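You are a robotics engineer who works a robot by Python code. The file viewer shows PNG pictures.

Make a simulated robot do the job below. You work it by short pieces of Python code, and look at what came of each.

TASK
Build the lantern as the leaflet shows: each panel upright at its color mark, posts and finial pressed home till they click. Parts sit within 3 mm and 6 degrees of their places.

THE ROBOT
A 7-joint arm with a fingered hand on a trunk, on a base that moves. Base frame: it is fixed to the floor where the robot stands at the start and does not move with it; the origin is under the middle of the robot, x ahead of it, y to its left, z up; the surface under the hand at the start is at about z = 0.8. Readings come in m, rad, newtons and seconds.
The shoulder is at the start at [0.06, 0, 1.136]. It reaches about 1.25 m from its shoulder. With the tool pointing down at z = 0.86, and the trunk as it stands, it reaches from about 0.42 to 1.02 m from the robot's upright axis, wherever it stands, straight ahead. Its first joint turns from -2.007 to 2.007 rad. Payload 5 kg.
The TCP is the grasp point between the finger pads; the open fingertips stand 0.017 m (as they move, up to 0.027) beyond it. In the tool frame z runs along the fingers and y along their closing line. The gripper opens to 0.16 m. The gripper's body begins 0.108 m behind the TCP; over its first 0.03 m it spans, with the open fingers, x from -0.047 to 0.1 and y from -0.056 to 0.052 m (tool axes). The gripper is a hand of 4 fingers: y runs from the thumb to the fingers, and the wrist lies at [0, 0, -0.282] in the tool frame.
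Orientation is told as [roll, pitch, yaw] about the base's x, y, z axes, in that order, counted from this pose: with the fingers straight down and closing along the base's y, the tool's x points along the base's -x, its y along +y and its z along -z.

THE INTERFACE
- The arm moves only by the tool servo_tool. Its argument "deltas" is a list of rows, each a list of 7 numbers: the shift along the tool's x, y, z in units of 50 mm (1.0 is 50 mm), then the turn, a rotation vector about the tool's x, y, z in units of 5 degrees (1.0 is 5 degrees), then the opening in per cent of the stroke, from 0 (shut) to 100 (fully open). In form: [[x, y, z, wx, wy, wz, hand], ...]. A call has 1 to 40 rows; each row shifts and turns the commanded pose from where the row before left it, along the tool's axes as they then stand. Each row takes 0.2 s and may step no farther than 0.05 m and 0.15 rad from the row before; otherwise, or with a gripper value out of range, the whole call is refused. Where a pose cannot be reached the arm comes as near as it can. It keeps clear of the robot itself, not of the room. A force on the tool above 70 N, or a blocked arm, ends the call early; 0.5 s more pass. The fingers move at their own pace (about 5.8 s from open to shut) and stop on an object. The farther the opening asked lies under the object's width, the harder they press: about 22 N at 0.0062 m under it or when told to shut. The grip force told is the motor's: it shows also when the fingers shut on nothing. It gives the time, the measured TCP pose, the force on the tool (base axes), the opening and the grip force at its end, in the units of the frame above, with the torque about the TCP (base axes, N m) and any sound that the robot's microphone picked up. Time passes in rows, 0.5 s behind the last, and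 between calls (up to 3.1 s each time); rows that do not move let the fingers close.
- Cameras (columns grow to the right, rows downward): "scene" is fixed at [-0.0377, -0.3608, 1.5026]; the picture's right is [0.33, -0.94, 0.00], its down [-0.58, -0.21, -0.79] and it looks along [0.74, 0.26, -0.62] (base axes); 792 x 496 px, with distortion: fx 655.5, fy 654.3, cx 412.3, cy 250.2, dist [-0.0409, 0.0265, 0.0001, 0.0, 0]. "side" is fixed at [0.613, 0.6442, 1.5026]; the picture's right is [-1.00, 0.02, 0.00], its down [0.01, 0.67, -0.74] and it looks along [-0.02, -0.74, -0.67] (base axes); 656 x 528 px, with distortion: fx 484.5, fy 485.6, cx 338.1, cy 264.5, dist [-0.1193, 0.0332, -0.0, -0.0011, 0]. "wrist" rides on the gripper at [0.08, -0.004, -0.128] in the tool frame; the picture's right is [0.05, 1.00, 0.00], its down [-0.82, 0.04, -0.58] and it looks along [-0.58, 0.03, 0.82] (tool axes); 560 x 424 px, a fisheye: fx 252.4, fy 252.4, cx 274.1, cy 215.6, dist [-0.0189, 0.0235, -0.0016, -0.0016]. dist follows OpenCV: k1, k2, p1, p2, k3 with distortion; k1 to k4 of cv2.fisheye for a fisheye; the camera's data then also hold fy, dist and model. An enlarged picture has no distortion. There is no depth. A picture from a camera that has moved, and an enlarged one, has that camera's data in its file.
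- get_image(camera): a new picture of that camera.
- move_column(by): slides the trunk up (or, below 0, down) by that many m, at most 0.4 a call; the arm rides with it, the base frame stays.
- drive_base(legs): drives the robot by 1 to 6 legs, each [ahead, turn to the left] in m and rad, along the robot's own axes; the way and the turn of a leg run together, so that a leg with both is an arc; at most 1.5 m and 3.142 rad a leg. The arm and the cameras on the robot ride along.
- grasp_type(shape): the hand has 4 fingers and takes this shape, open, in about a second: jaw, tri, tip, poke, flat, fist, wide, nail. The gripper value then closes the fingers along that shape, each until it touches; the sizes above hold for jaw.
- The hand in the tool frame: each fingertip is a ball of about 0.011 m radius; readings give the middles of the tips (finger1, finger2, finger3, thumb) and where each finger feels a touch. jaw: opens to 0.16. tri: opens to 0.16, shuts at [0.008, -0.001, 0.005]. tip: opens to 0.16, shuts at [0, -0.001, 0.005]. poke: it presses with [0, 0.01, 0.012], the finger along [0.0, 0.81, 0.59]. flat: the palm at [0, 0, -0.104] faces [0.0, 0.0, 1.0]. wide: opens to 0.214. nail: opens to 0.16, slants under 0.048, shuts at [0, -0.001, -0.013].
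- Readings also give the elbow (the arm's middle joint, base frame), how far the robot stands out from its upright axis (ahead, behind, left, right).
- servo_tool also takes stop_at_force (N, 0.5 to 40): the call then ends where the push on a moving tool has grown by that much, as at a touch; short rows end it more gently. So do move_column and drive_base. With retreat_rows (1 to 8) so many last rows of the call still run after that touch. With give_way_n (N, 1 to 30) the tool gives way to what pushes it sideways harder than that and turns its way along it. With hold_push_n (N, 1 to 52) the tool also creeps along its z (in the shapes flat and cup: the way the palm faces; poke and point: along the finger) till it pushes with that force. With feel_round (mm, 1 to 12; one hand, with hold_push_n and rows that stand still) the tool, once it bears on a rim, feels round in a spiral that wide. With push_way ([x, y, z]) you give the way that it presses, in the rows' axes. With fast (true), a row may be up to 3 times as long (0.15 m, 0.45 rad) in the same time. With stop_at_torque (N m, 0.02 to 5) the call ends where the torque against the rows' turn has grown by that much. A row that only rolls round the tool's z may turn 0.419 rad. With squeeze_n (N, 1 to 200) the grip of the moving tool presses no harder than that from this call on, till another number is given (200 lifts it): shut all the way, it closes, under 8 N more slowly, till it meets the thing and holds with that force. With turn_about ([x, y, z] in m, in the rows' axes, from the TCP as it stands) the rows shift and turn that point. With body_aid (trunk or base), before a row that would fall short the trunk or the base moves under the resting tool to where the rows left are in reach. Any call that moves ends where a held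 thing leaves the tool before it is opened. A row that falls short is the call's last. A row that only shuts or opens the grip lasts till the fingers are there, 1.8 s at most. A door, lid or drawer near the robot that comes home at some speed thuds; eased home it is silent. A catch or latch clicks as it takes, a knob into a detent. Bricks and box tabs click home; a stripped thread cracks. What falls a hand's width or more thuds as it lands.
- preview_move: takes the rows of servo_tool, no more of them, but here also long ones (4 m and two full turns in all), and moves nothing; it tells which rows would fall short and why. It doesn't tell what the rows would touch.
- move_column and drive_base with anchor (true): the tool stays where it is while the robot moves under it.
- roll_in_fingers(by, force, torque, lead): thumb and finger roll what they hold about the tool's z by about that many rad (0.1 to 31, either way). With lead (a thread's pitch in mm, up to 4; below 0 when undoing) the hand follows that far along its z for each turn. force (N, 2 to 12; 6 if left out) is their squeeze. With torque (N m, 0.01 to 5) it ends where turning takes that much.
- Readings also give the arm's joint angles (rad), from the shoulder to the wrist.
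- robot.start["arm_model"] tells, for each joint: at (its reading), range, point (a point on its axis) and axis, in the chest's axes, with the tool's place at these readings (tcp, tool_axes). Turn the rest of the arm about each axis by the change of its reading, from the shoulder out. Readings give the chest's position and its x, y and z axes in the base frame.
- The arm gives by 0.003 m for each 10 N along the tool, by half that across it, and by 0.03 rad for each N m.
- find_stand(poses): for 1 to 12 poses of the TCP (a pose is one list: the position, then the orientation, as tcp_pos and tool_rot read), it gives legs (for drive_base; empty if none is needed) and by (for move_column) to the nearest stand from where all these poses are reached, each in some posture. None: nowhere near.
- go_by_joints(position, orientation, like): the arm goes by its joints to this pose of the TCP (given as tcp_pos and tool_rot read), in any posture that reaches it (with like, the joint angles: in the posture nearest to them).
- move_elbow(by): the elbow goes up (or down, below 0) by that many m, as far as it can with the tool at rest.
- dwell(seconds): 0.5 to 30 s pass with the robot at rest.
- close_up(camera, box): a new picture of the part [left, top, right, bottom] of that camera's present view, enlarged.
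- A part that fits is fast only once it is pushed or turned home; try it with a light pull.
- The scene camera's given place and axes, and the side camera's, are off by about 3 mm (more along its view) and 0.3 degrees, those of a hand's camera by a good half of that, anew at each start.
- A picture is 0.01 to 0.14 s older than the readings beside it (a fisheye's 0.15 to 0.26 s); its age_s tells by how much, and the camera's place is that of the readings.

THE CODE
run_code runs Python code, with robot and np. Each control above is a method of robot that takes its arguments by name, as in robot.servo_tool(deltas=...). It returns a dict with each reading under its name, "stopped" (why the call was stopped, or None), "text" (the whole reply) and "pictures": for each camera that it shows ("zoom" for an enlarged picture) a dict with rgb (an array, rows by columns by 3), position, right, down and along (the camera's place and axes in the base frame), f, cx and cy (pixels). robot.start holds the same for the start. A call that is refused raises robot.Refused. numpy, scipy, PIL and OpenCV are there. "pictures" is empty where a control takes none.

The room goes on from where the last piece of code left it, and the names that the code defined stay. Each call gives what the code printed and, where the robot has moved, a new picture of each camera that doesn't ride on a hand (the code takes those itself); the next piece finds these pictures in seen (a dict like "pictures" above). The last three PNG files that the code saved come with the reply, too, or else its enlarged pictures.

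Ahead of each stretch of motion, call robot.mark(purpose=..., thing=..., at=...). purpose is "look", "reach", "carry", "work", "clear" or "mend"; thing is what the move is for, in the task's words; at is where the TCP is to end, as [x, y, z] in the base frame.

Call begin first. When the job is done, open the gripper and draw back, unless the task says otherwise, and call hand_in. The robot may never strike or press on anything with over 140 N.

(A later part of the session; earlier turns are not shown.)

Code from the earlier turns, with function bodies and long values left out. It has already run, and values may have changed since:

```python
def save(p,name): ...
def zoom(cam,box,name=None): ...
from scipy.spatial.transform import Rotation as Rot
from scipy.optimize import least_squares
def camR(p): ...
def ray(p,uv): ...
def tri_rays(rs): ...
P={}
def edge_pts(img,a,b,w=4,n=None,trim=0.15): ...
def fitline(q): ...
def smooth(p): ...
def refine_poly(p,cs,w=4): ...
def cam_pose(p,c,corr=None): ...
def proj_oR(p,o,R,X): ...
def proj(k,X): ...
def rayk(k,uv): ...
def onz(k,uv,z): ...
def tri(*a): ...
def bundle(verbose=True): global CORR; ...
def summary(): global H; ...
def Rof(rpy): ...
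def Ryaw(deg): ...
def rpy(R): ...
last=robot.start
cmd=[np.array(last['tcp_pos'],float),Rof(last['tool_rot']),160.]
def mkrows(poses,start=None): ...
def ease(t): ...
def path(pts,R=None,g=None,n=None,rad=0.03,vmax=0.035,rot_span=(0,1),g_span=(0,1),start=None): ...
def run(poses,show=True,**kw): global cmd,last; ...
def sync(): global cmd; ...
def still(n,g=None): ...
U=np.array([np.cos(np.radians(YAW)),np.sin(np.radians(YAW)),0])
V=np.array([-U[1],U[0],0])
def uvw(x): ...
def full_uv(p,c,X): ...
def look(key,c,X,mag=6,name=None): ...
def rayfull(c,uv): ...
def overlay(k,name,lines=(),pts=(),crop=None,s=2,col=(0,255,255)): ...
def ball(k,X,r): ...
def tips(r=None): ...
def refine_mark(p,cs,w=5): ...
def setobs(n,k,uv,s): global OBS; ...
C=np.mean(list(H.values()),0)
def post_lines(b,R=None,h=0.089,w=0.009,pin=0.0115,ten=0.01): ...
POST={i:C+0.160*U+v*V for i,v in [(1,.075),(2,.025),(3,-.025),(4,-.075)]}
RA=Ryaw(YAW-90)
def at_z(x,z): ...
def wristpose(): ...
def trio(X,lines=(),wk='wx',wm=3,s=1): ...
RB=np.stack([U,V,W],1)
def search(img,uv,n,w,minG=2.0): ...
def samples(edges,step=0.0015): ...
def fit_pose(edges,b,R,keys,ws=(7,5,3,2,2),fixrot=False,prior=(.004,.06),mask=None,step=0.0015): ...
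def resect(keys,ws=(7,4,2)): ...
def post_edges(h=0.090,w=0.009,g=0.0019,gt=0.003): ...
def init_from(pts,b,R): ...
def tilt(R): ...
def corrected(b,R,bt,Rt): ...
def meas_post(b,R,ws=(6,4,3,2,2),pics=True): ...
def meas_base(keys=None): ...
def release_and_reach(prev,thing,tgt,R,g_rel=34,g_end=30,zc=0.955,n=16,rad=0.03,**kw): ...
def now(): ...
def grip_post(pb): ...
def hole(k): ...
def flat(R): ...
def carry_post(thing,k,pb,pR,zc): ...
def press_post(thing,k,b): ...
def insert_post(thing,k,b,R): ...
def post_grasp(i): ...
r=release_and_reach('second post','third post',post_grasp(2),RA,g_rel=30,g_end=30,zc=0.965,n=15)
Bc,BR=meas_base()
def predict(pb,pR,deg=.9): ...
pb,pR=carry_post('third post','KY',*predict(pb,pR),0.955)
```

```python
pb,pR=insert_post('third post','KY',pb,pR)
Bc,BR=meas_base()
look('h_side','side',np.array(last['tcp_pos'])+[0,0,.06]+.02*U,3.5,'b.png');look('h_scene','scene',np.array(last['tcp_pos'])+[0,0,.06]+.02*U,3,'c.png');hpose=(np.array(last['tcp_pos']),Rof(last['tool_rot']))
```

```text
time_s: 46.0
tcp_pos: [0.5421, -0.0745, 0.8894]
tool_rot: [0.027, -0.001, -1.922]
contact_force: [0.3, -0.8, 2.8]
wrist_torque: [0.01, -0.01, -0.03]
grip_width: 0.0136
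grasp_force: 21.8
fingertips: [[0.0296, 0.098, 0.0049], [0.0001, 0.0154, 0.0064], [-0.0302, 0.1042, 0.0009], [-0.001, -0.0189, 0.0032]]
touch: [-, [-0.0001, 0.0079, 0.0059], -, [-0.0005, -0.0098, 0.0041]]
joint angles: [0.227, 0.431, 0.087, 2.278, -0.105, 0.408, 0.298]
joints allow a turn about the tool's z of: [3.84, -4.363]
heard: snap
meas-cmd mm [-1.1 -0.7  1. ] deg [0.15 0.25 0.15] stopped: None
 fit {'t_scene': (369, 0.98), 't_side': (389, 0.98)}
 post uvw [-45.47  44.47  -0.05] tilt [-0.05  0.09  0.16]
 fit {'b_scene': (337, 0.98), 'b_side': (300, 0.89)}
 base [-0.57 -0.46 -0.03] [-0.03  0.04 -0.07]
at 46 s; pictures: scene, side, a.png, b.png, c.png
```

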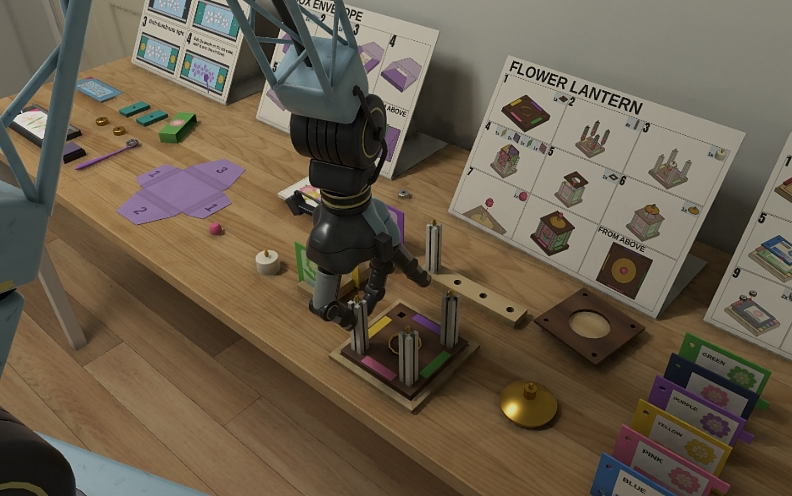

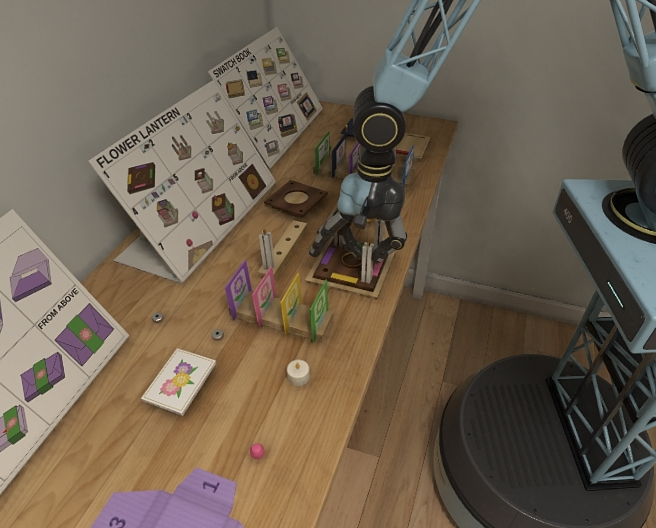

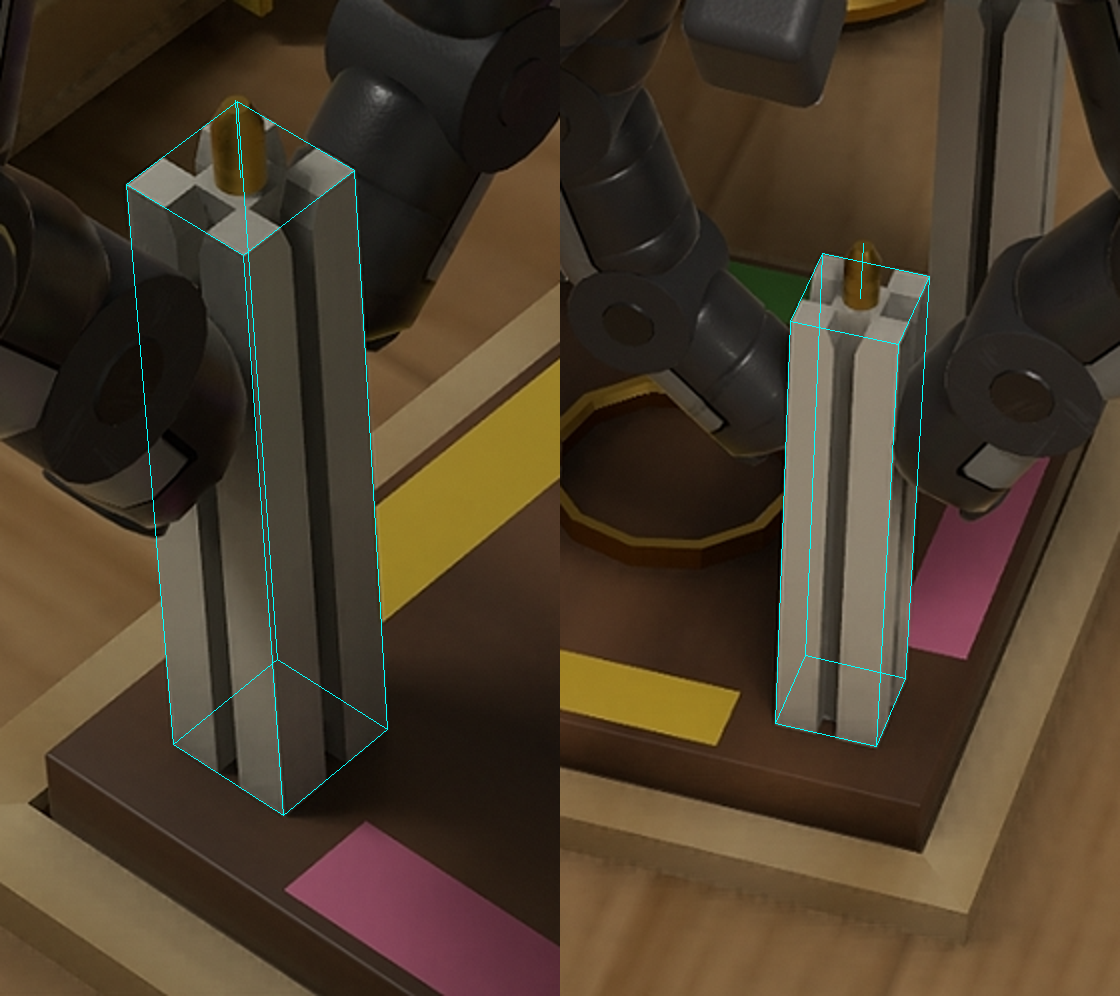

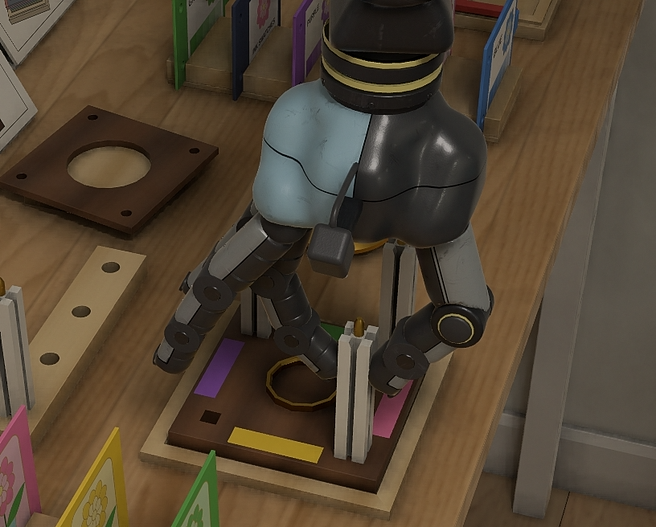

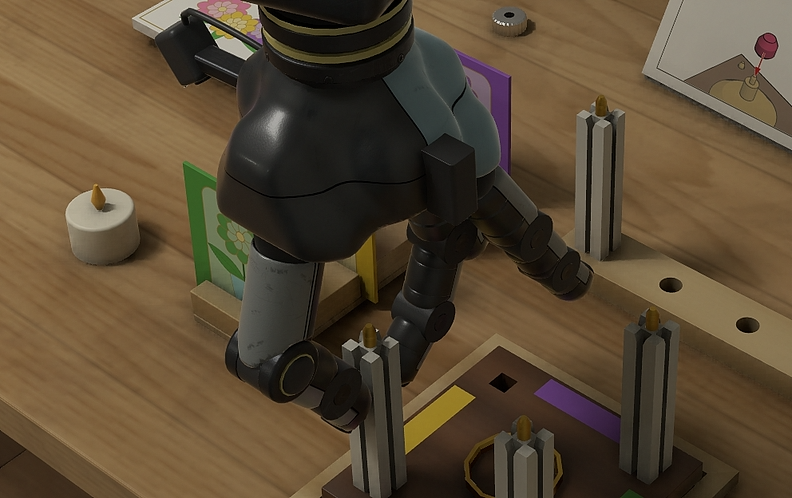

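```python
r=release_and_reach('third post','fourth post',post_grasp(1),RA,g_rel=30,g_end=30,zc=0.965,n=17)
pb,pR=meas_post(at_z(POST[1],.8156),RB)
Bc,BR=meas_base()
save(robot.get_image(camera='wrist')['pictures']['wrist'],'b.png')
assert r['stopped'] is None and np.abs(tilt(pR)).max()<2 and np.linalg.norm((pb-now()[0])[:2])<.003
pb,pR=grip_post(pb)
```

```text
meas-cmd mm [0.1 0.6 0.8] deg [0.23 0.29 0.21] stopped: None
time_s: 51.5
tcp_pos: [0.7453, -0.1177, 0.8899]
tool_rot: [-0.003, -0.002, -1.922]
contact_force: [-0.4, -0.2, 0.8]
wrist_torque: [0.01, 0.02, 0.0]
grip_width: 0.0314
grasp_force: 0.1
fingertips: [[0.0306, 0.1237, -0.0142], [-0.0008, 0.0261, 0.0054], [-0.0294, 0.1223, -0.0119], [0.0002, -0.0281, 0.0035]]
joint angles: [0.239, 0.707, 0.096, 1.709, -0.093, 0.731, 0.253]
joints allow a turn about the tool's z of: [3.665, -4.014]
meas-cmd mm [-0.3 -1.3 -0.1] deg [-0.05  0.2   0.08] stopped: None
 fit {'t_scene': (379, 0.98), 't_side': (412, 0.99)}
 post uvw [160.05  75.13  -1.2 ] tilt [ 0.04  0.03 -0.14]
 fit {'b_scene': (336, 0.98), 'b_side': (342, 0.98)}
 base [-0.58 -0.45 -0.03] [-0.03  0.02 -0.09]
now [159.5426  74.6843  73.4083] corr [0.6309 0.2383 0.    ]
time_s: 53.2
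tcp_pos: [0.7455, -0.1178, 0.8898]
tool_rot: [-0.003, 0.0, -1.922]
contact_force: [-0.3, -0.3, -0.1]
mean force: [0.14, -0.14, -0.11]
wrist_torque: [-0.02, -0.02, 0.02]
grip_width: 0.0195
grasp_force: 22.1
fingertips: [[0.0294, 0.108, -0.0008], [-0.0004, 0.0147, 0.0045], [-0.0301, 0.1035, -0.0003], [0.0002, -0.02, 0.0033]]
touch: [-, [-0.0002, 0.0083, 0.0039], -, [0.0002, -0.0096, 0.0031]]
joint angles: [0.239, 0.709, 0.096, 1.709, -0.093, 0.73, 0.253]
joints allow a turn about the tool's z of: [3.665, -4.014]
meas-cmd mm [-0.1 -1.4 -0.2] deg [0.06 0.16 0.08] stopped: None
 fit {'t_scene': (366, 0.98), 't_side': (370, 0.93)}
 post uvw [158.88  75.12  -0.88] tilt [-0.05  0.1  -0.11]
at 53 s; pictures: scene, side, b.png, a.png
```

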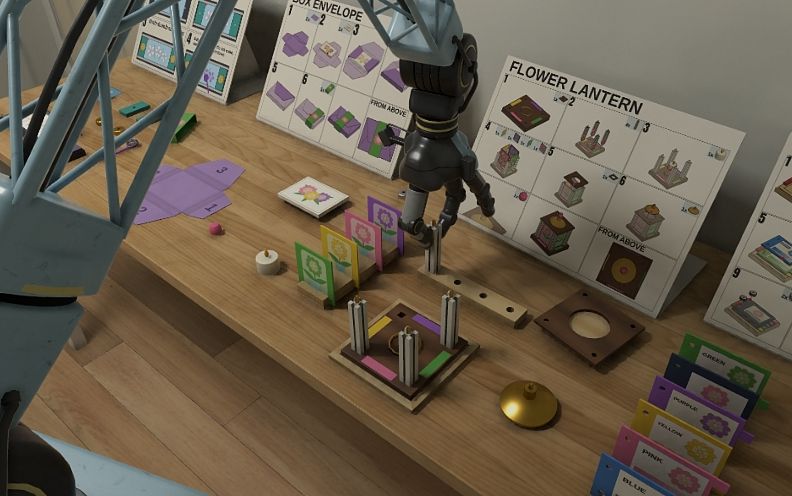

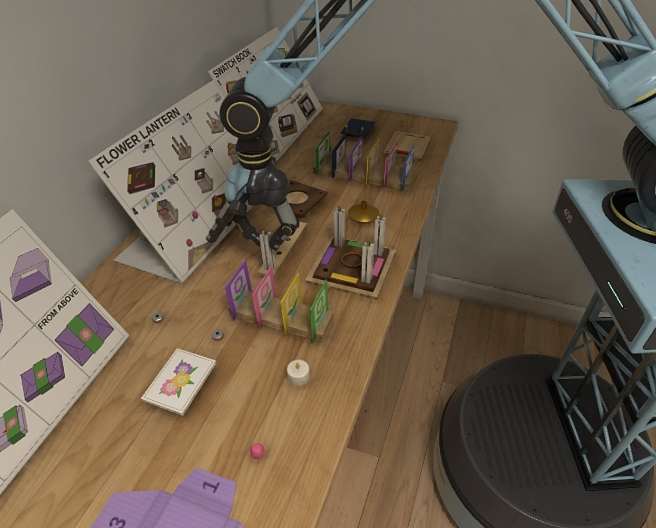

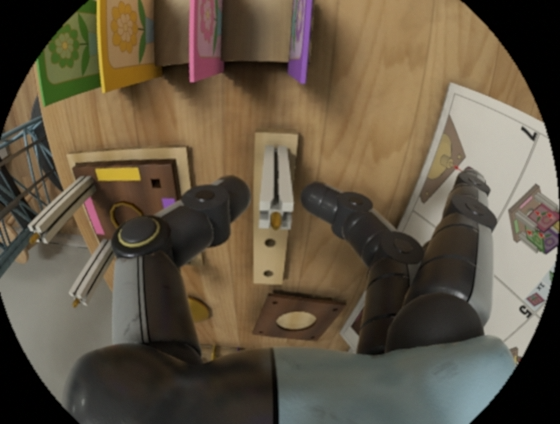

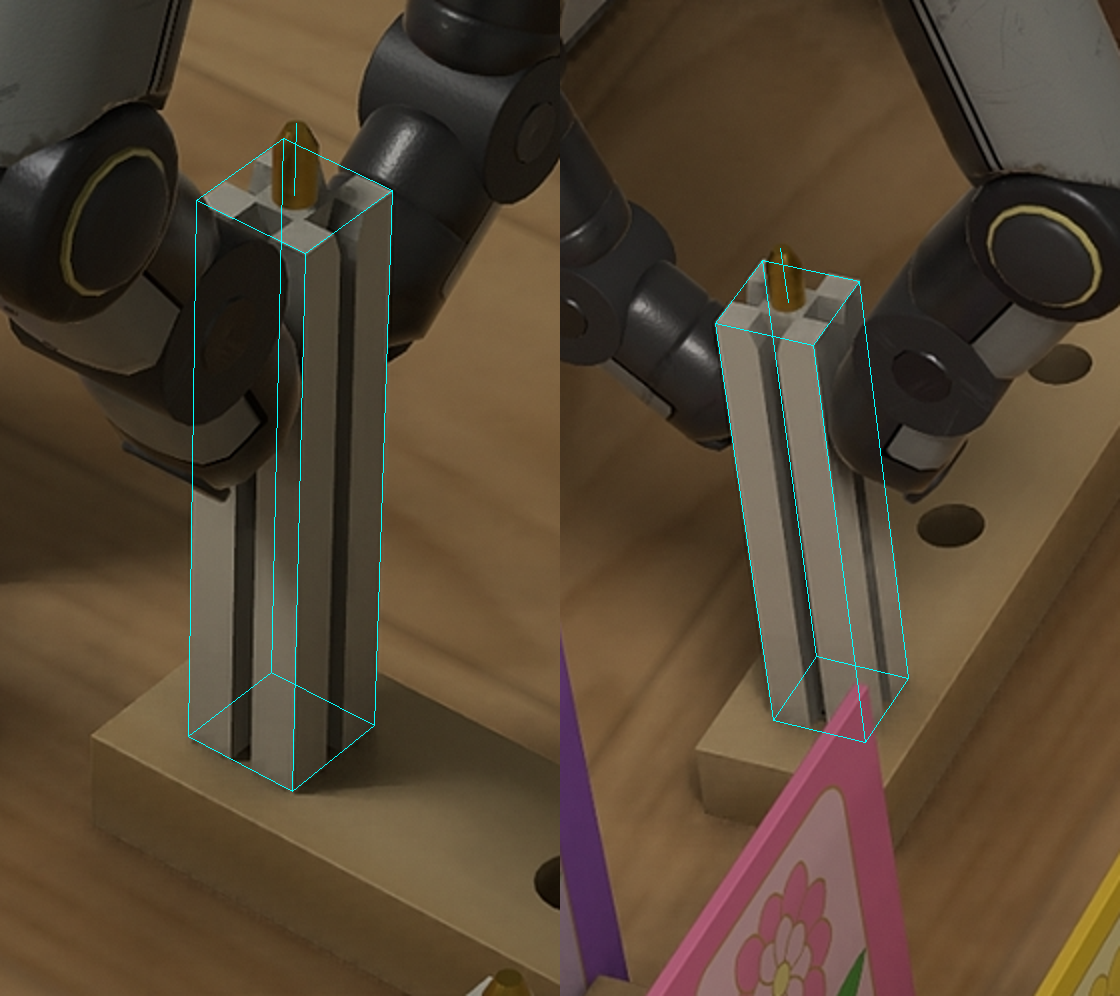

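```python
pb,pR=carry_post('fourth post','YP',*predict(pb,pR,.6),0.93)
```

```text
time_s: 56.4
tcp_pos: [0.6272, -0.1059, 0.9041]
tool_rot: [0.004, 0.002, -1.923]
contact_force: [1.0, 0.2, -0.2]
wrist_torque: [-0.02, 0.01, 0.0]
grip_width: 0.0191
grasp_force: 21.8
fingertips: [[0.0294, 0.1046, 0.0004], [-0.0004, 0.0147, 0.0045], [-0.0305, 0.0961, 0.0037], [0.0002, -0.02, 0.0033]]
touch: [-, [0.0005, 0.0079, 0.0039], -, [0.0006, -0.0103, 0.0026]]
joint angles: [0.262, 0.522, 0.091, 2.04, -0.08, 0.578, 0.236]
joints allow a turn about the tool's z of: [3.84, -4.189]
meas-cmd mm [-0.3 -0.2 -0.8] deg [ 0.22  0.43 -0.  ] stopped: None
now-cmd [-0.6055 -0.1379  1.017 ]
 fit {'t_scene': (368, 0.98), 't_side': (388, 0.98)}
 post uvw [43.42 44.83 13.49] tilt [ 0.08  0.52 -0.17]
 off hole [-1.09  0.34 13.49]
at 56 s; pictures: scene, side, a.png
```

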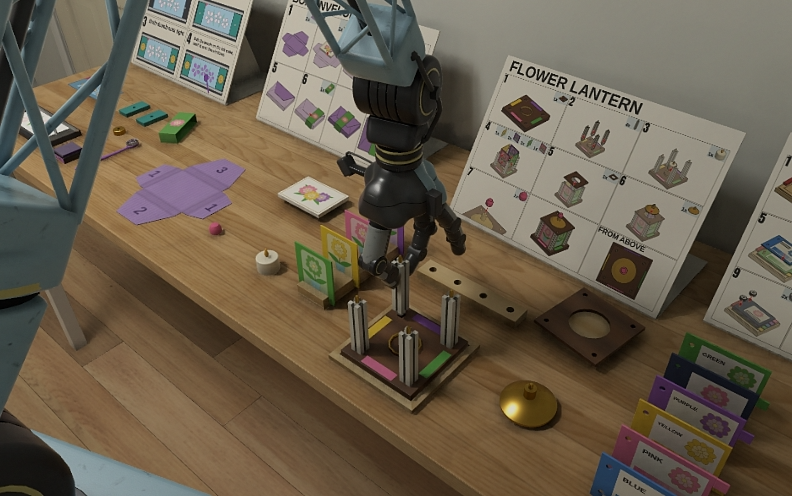

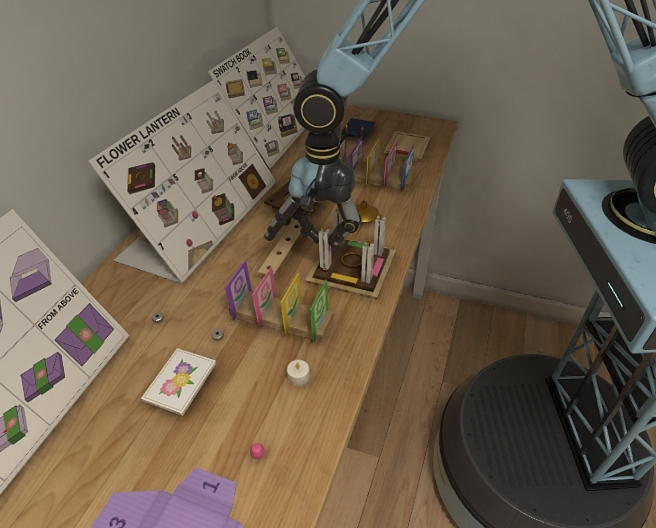

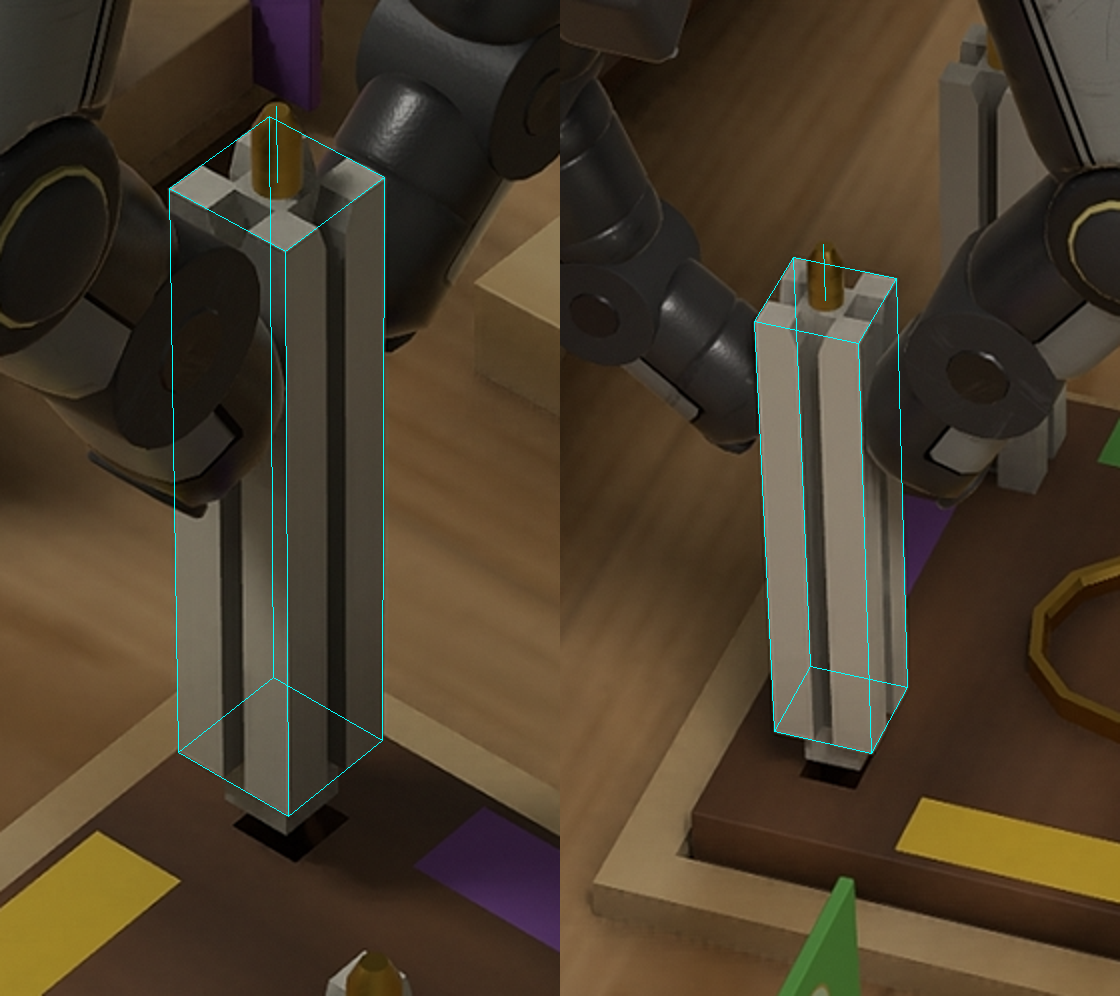

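```python
h=pb[2]-C[2];q,Q=corrected(pb,pR,hole('YP')+[0,0,h]-0.0002*U,flat(BR))
robot.mark(purpose='work',thing='fourth post',at=[float(a) for a in q-[0,0,h]])
r=run([(q-[0,0,z],Q,0) for z in np.r_[.001,np.linspace(.002,h+.0025,7)]],stop_at_force=8)
pb,pR=meas_post(hole('YP'),RB);Bc,BR=meas_base()
look('h_side','side',np.array(last['tcp_pos'])+[0,0,.06]+.02*U,4,'b.png');look('h_scene','scene',np.array(last['tcp_pos'])+[0,0,.06]+.02*U,4,'c.png');hpose=(np.array(last['tcp_pos']),Rof(last['tool_rot']));htips=last['fingertips']
```

```text
time_s: 58.4
tcp_pos: [0.6273, -0.1067, 0.8907]
tool_rot: [0.018, 0.001, -1.922]
contact_force: [-0.4, 0.0, 2.2]
wrist_torque: [0.03, -0.03, 0.0]
grip_width: 0.0191
grasp_force: 21.7
fingertips: [[0.0294, 0.1046, 0.0004], [-0.0004, 0.0147, 0.0045], [-0.0305, 0.0961, 0.0037], [0.0002, -0.02, 0.0033]]
touch: [-, [0.0004, 0.0079, 0.0039], -, [-0.0002, -0.0102, 0.0032]]
joint angles: [0.253, 0.539, 0.084, 2.051, -0.087, 0.536, 0.243]
joints allow a turn about the tool's z of: [3.84, -4.189]
heard: snap
meas-cmd mm [-0.3 -0.7  1.8] deg [ 0.14  0.15 -0.03] stopped: None
 fit {'t_scene': (367, 0.98), 't_side': (388, 0.99)}
 post uvw [44.54 44.44  0.09] tilt [-0.01  0.07 -0.12]
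 fit {'b_scene': (335, 0.99), 'b_side': (281, 0.9)}
 base [-0.58 -0.45 -0.04] [-0.03  0.02 -0.08]
at 58 s; pictures: scene, side, a.png, b.png, c.png
```

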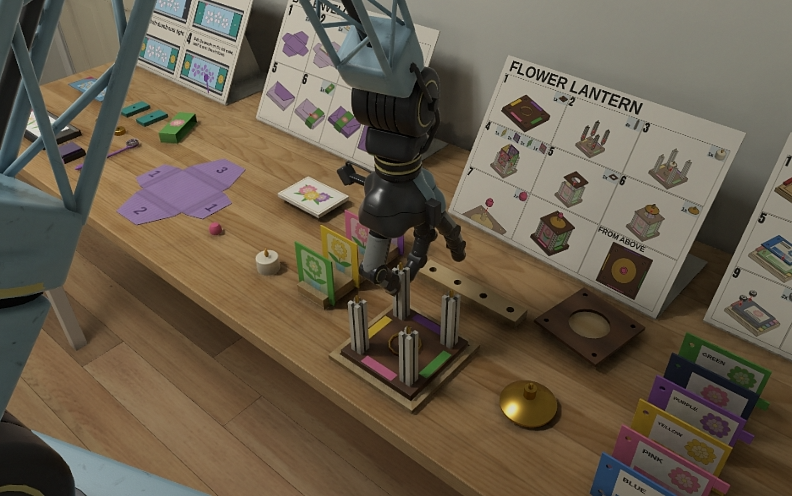

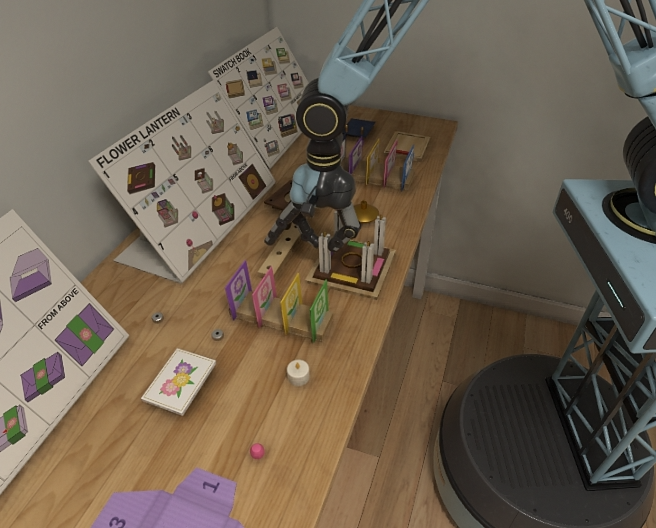

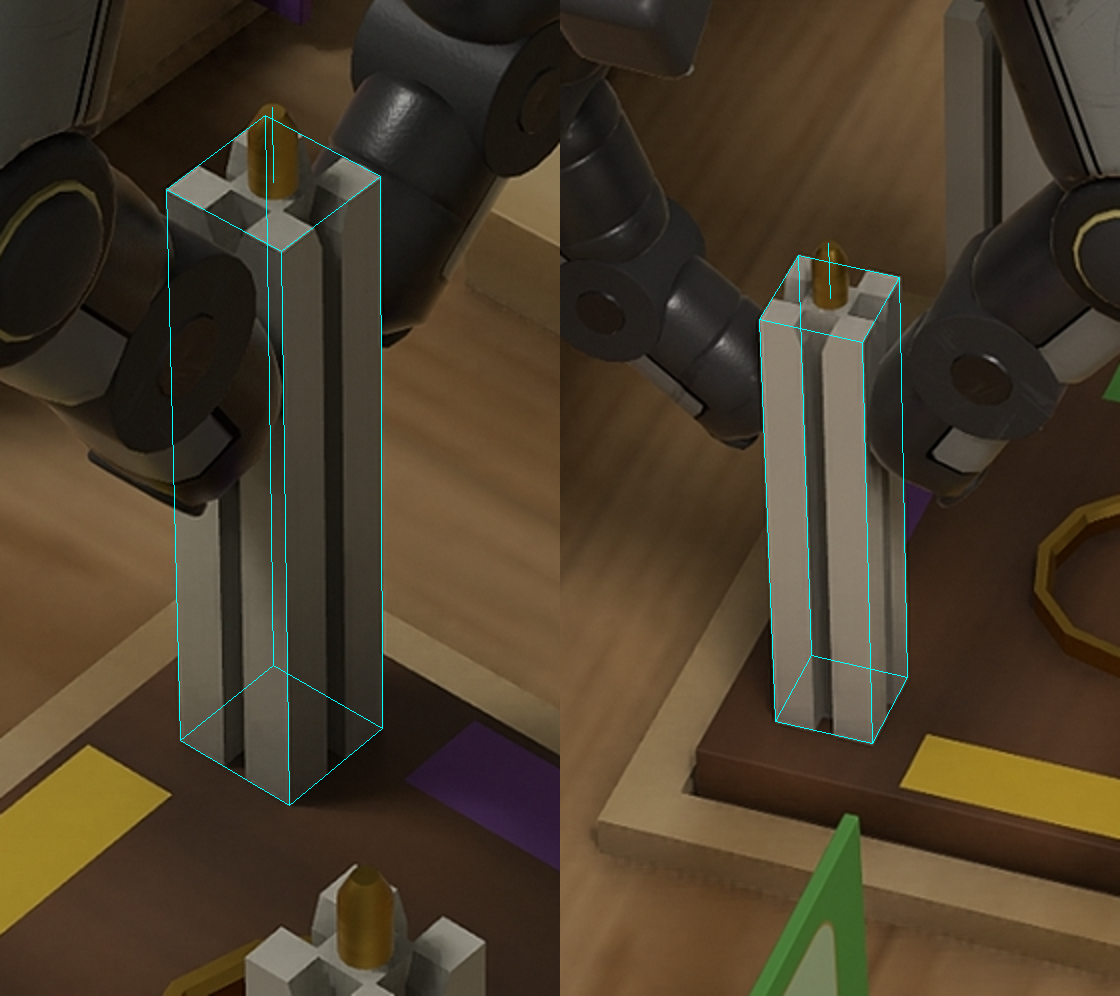

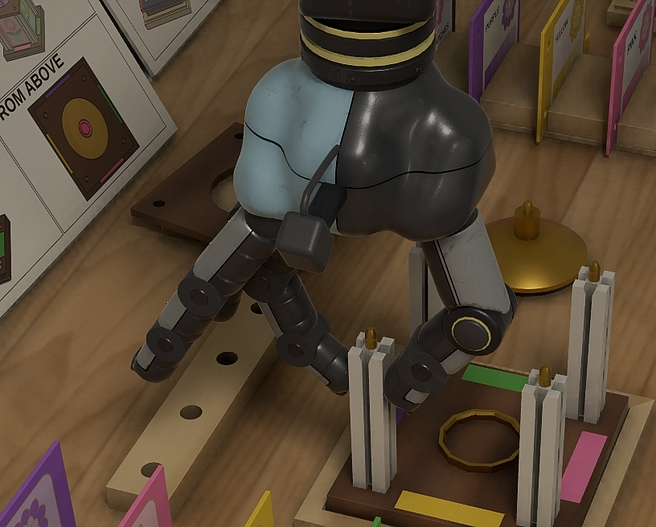

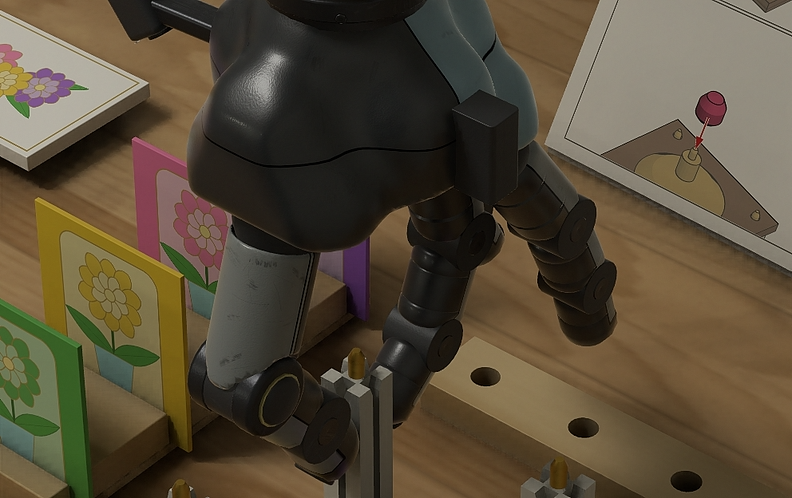

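```python
def on_tool_x(k,uv,x,pose=None):
    t,R=pose or hpose;o,d=rayk(k,uv);o=R.T@(o-t);d=R.T@d;return (o+d*(x-o[0])/d[0])*1000
for n,k,uv,x in [('f1 pip','h_side',(200,297),.0425),('f1 dip','h_side',(165,347),.042),('f2 pip','h_side',(264,288),.0125),('f2 dip','h_side',(296,350),.012),('th1','h_side',(471,331),.016),('th2','h_side',(427,373),.015),
 ('f3 pip','h_scene',(580,228),-.0425),('f3 dip','h_scene',(603,291),-.042),('f2 pip','h_scene',(482,240),-.0125),('f2 dip','h_scene',(448,344),-.012),('th1','h_scene',(283,400),-.016),('th2','h_scene',(335,427),-.015),('f1 root','h_side',(250,228),.03),('block','h_scene',(497,205),-.05),('block','h_scene',(457,182),-.035)]:
    print(n,on_tool_x(k,uv,x).round(1))
def circ(c,r,R=None,n=48):
    R=np.eye(3) if R is None else R
    return [c+R@np.array([r*np.cos(t),r*np.sin(t),0]) for t in np.linspace(0,2*np.pi,n+1)]
def fit_circle(obs,c0,r0):
    def f(x): return np.array([np.linalg.norm((onz(k,uv,x[2])-x[:3])[:2])-x[3] for k,L in obs for uv in L])
    s=least_squares(f,np.r_[c0,r0],x_scale=.001);print(' circle',s.x,uvw(s.x[:3]).round(1),(s.fun*1000).round(1));return s.x[:3],s.x[3]
cb,rb=fit_circle([('fin_s',[(468,398),(490,415),(525,421),(570,411),(595,392),(602,372)]),('fin_d',[(367,125),(385,147),(412,153),(440,145),(458,120)])],at_z(P['flame'],.80),.019)
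ct,rt=fit_circle([('fin_s',[(455,317),(470,290),(500,275),(545,270),(575,279),(590,298)]),('fin_d',[(363,80),(375,55),(395,44),(425,43),(448,56),(457,80)])],at_z(P['flame'],.825),.019)
overlay('fin_s','a.png',[circ(cb,rb),circ(ct,rt)],[P['flame']],crop=[420,230,640,450],s=3)
look('r_s','scene',C);overlay('r_s','b.png',[circ(Bc+[0,0,.005],.020),circ(Bc+[0,0,.005],.023),circ(Bc,.023)],crop=[250,120,550,380],s=3)
overlay('base_s','c.png',[circ(C+[0,0,.005],.020),circ(C+[0,0,.005],.023),circ(C,.023)],crop=[300,120,500,280],s=4)
```

```text
f1 pip [ 42.5  70.8 -58.2]
f1 dip [ 42.   92.4 -21.2]
f2 pip [ 12.5  50.7 -47.4]
f2 dip [ 12.   35.2 -12.3]
th1 [ 16.  -56.9 -52.5]
th2 [ 15.  -35.1 -19.6]
f3 pip [-42.5  71.7 -59.2]
f3 dip [-42.   88.5 -19.9]
f2 pip [-12.5  53.9 -50.1]
f2 dip [-12.   35.1 -13.5]
th1 [-16.  -56.9 -51.4]
th2 [-15.  -30.7 -20.6]
f1 root [ 30.   48.4 -95.5]
block [ -50.    13.7 -106.8]
block [ -35.    11.4 -110.6]
 circle [0.6738 0.15   0.8007 0.0192] [  0.8 300.6 -16.1] [-0.  -0.3 -0.2  0.2  0.2 -0.2 -0.  -0.  -0.1  0.4  0. ]
 circle [0.6738 0.1501 0.8245 0.0188] [  0.7 300.6   7.7] [-0.5  0.1 -0.   0.2  0.3  0.1 -0.2 -0.  -0.3 -0.3  0.   0.5]
at 58 s; pictures: a.png, b.png, c.png
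```

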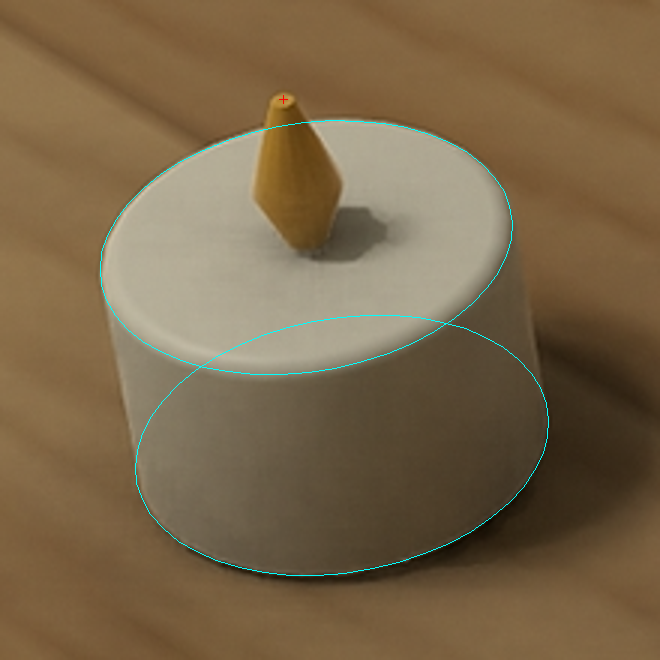

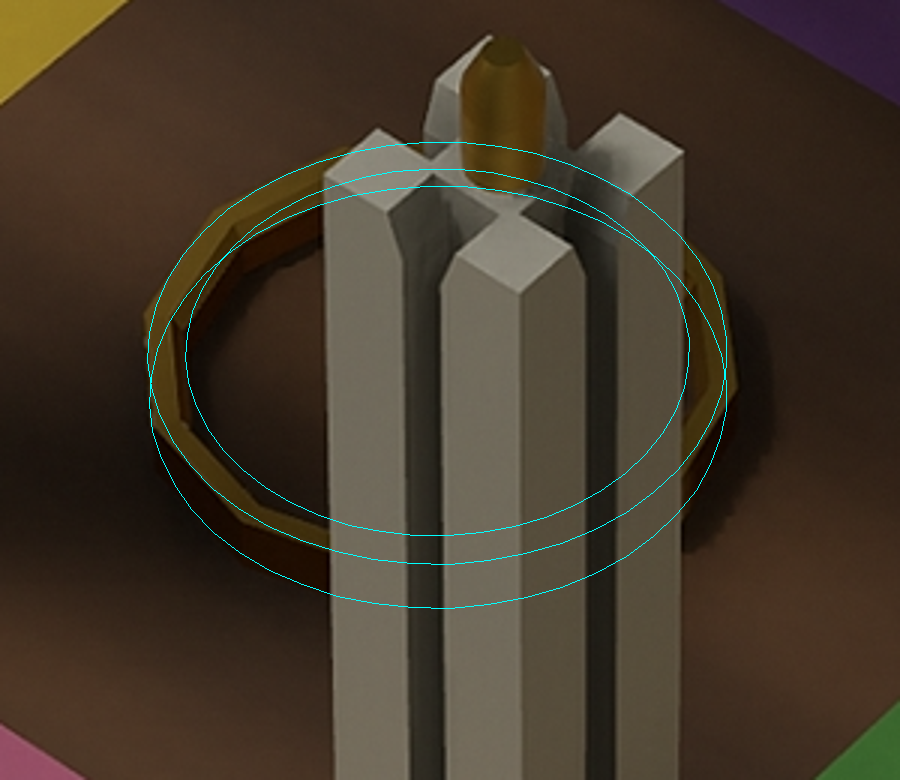

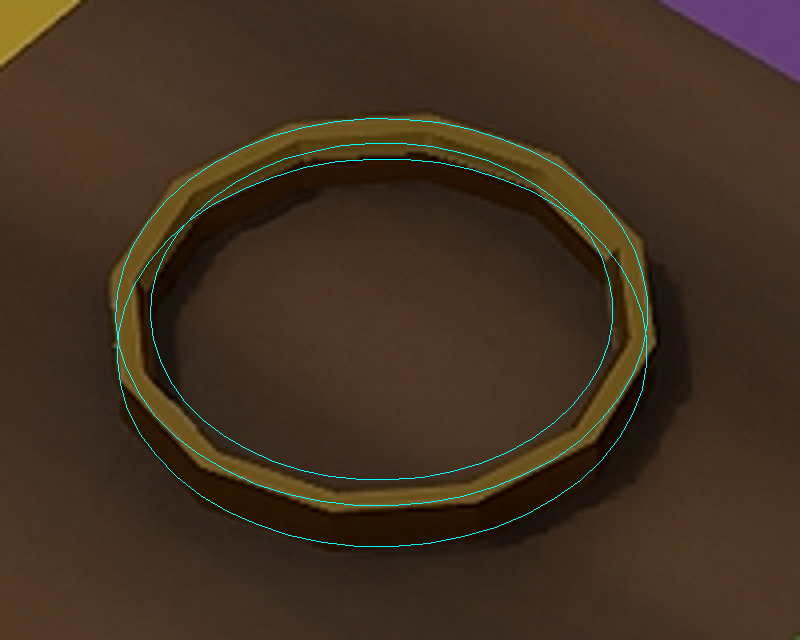

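```python
T=hpose[0]+np.array(htips)@hpose[1].T
look('x_d','side',T[0]);overlay('x_d','a.png',[ball('x_d',T[0],.011)],crop=[228,140,428,340],s=4)
look('x_s','scene',T[2]);overlay('x_s','b.png',[ball('x_s',T[2],.011)],crop=[296,140,496,340],s=4)
for a,b in [((277,194),(181,411)),((318,215),(216,360)),((349,196),(177,348)),((310,177),(141,397))]:
    x,e=tri_rays([rayfull('scene',a),rayfull('side',b)]);print('card',uvw(x),e[0])
CAND=at_z(cb,0.800)
```

```text
card [145.3396 439.6817   3.6844] 2.6011765498850794
card [144.5899 328.7922   2.839 ] 0.40893372468710737
card [225.3088 329.105    2.7368] 0.0795072292906298
card [227.2628 438.335    1.0842] 0.2864387288221374
at 58 s; pictures: a.png, b.png
```

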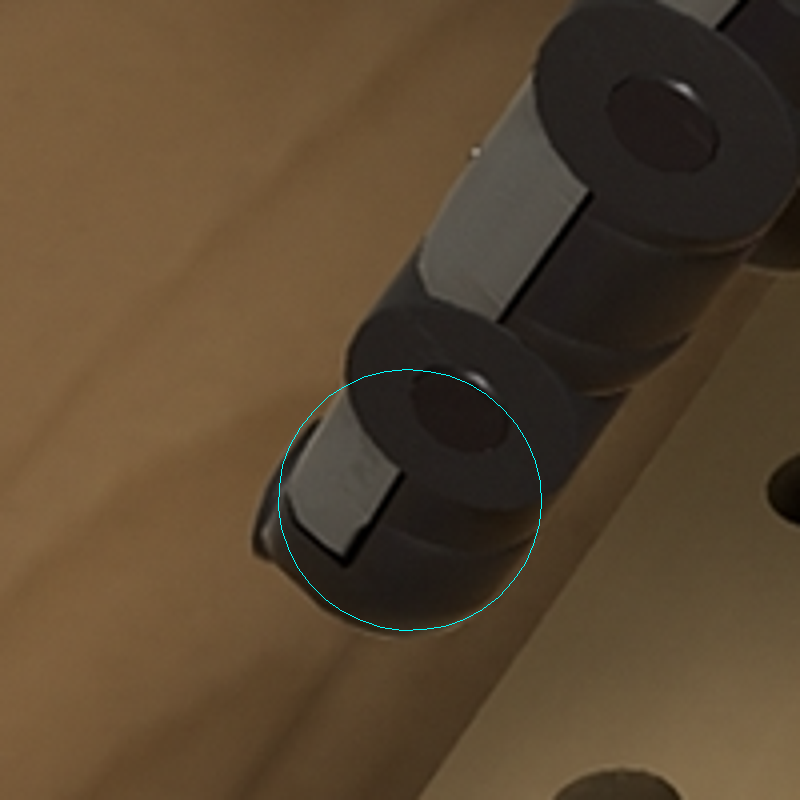

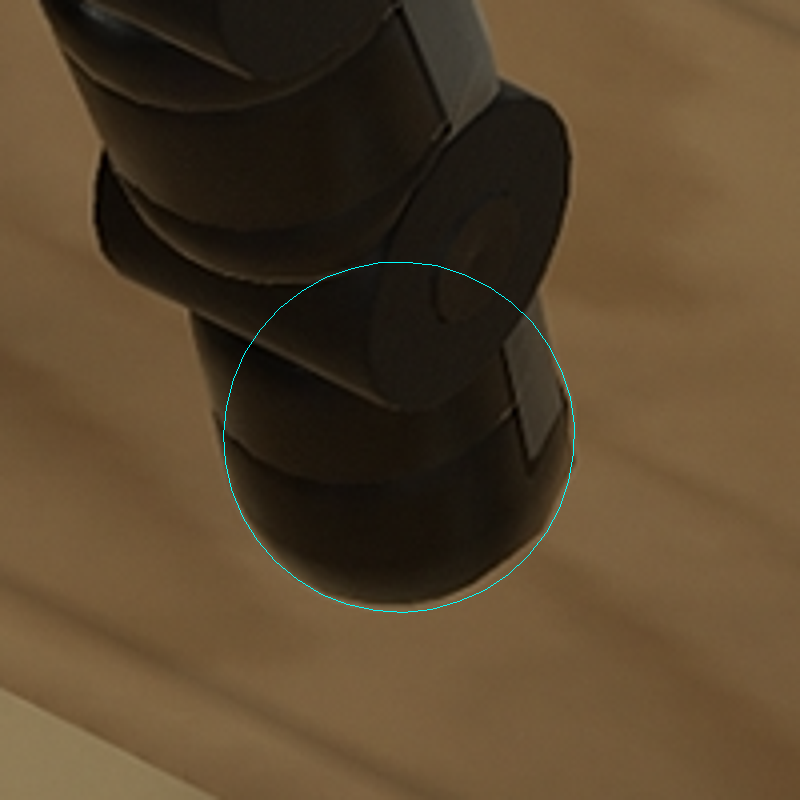

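```python
r=release_and_reach('fourth post','candle',at_z(CAND+.0007*U+.0005*V,0.8228),RA,g_rel=30,g_end=52,zc=0.965,n=22,rad=0.035)
print('now',uvw(now()[0]),uvw(CAND))
trio(at_z(CAND,.82),[circ(CAND,.019),circ(at_z(CAND,.8245),.019)])
```

```text
meas-cmd mm [-0.5  0.5 -0.4] deg [ 0.21  0.18 -0.03] stopped: None
time_s: 64.7
tcp_pos: [0.675, 0.1486, 0.8239]
tool_rot: [0.006, -0.002, -1.921]
contact_force: [0.2, 0.3, -0.9]
wrist_torque: [0.03, 0.02, 0.03]
grip_width: 0.0506
grasp_force: 0.1
fingertips: [[0.0297, 0.124, -0.0152], [-0.0002, 0.0365, 0.0054], [-0.0296, 0.1248, -0.0156], [-0.0002, -0.038, 0.0037]]
joint angles: [-0.166, 0.723, 0.096, 1.894, -0.134, 0.527, 0.705]
joints allow a turn about the tool's z of: [3.316, -4.538]
meas-cmd mm [ 0.3 -1.6  1.1] deg [-0.23 -0.28  0.14] stopped: None
now [  1.298  300.138    5.7166] [  0.7671 300.5649 -16.8456]
at 65 s; pictures: scene, side, a.png, b.png, c.png
```

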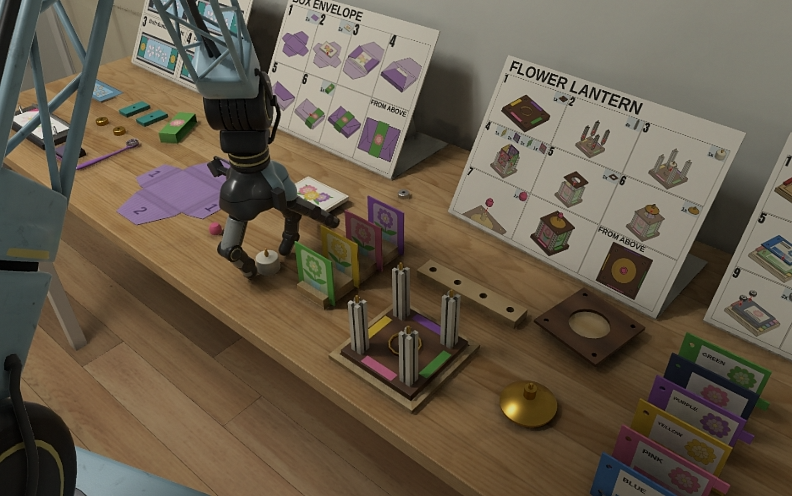

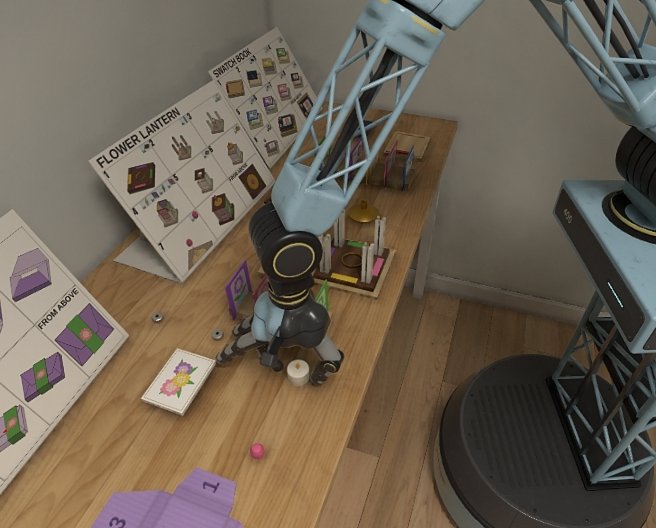

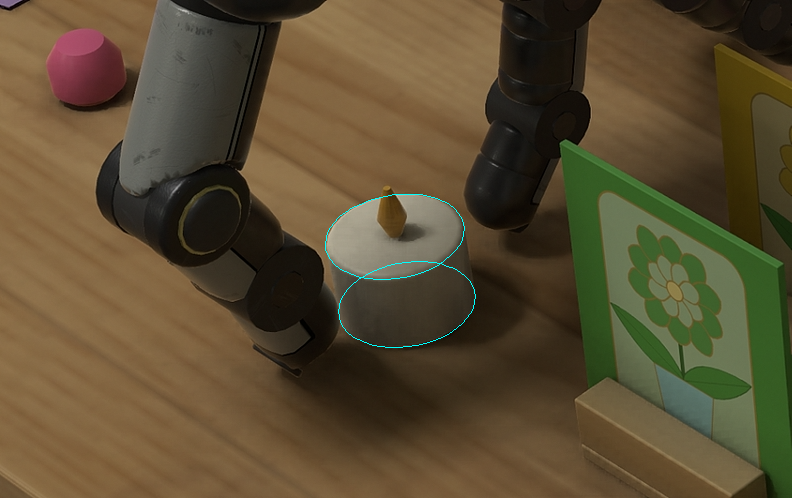

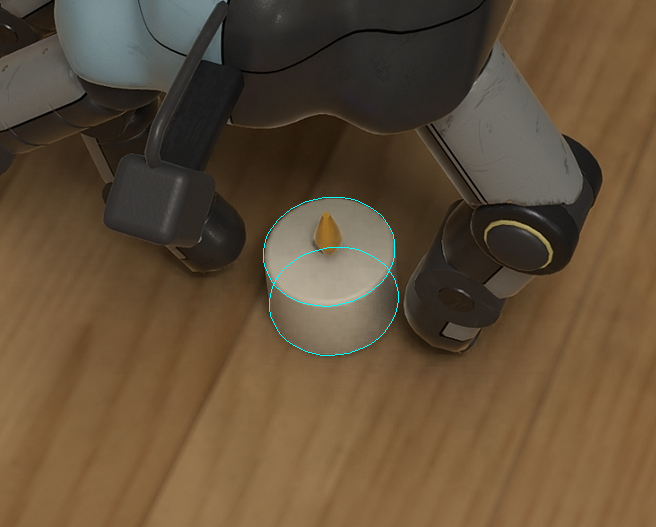

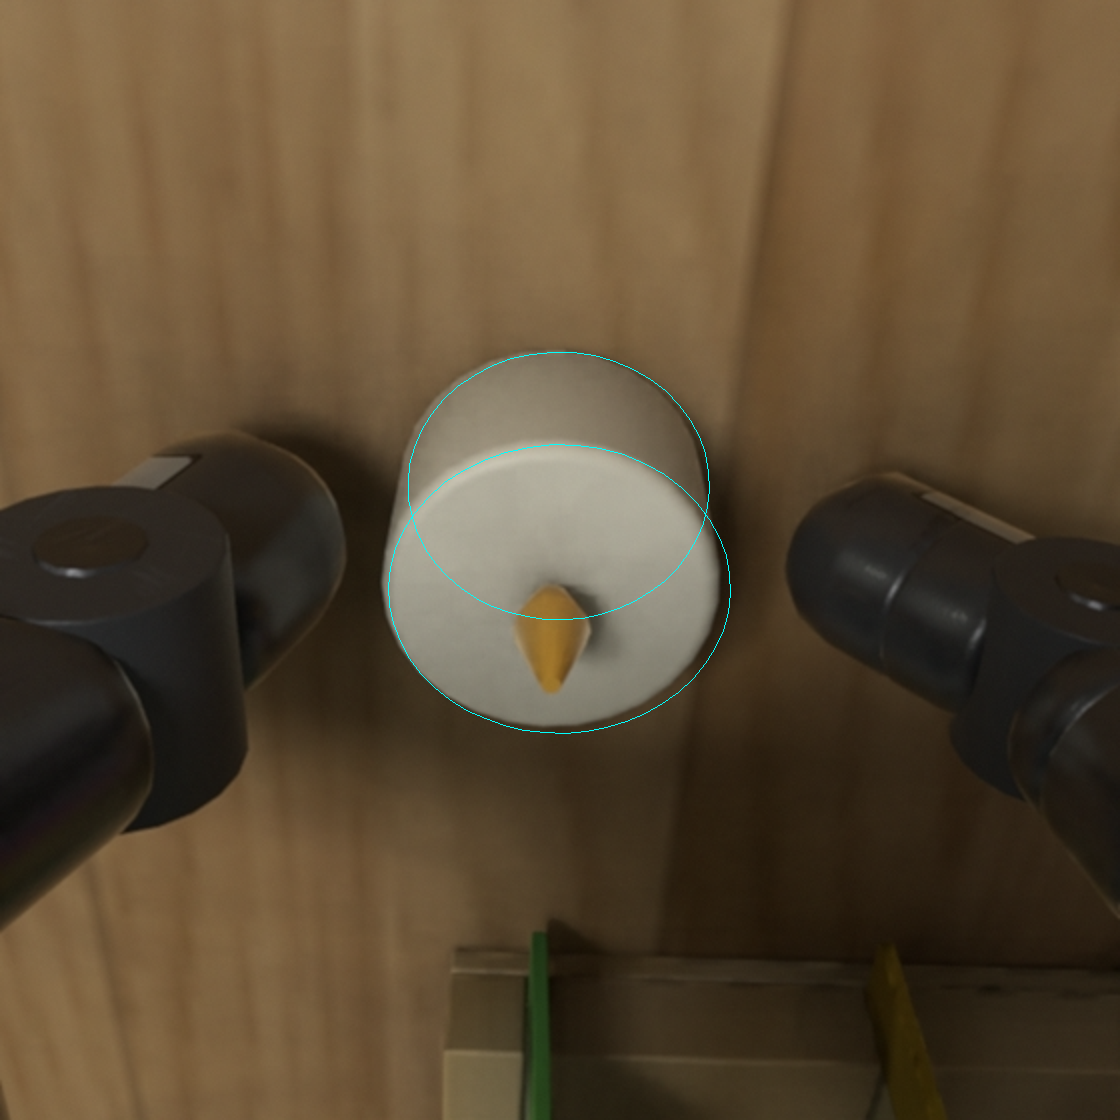

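```python
q=cmd[0]-0.0007*U+0.0003*V-[0,0,.0005]
r=run([(q,cmd[1],46),(q,cmd[1],31),(q,cmd[1],31)],squeeze_n=10)
trio(at_z(CAND,.82),[circ(CAND,.019),circ(at_z(CAND,.8245),.019)])
```

```text
time_s: 66.5
tcp_pos: [0.6722, 0.1502, 0.8223]
tool_rot: [0.006, -0.002, -1.921]
contact_force: [-0.3, -0.3, 0.5]
mean force: [0.06, 0.1, -0.2]
wrist_torque: [0.02, -0.01, -0.01]
grip_width: 0.0347
grasp_force: 10.7
fingertips: [[0.0305, 0.1061, -0.0002], [-0.0001, 0.0259, 0.0062], [-0.0303, 0.1082, -0.0019], [0.0003, -0.0288, 0.0033]]
touch: [-, [0.0011, 0.0184, 0.006], -, [-0.0011, -0.0194, 0.0036]]
joint angles: [-0.166, 0.723, 0.096, 1.897, -0.134, 0.524, 0.705]
joints allow a turn about the tool's z of: [3.316, -4.538]
meas-cmd mm [-1.9 -0.6  0. ] deg [-0.23 -0.28  0.14] stopped: None
at 67 s; pictures: scene, side, a.png, b.png, c.png
```

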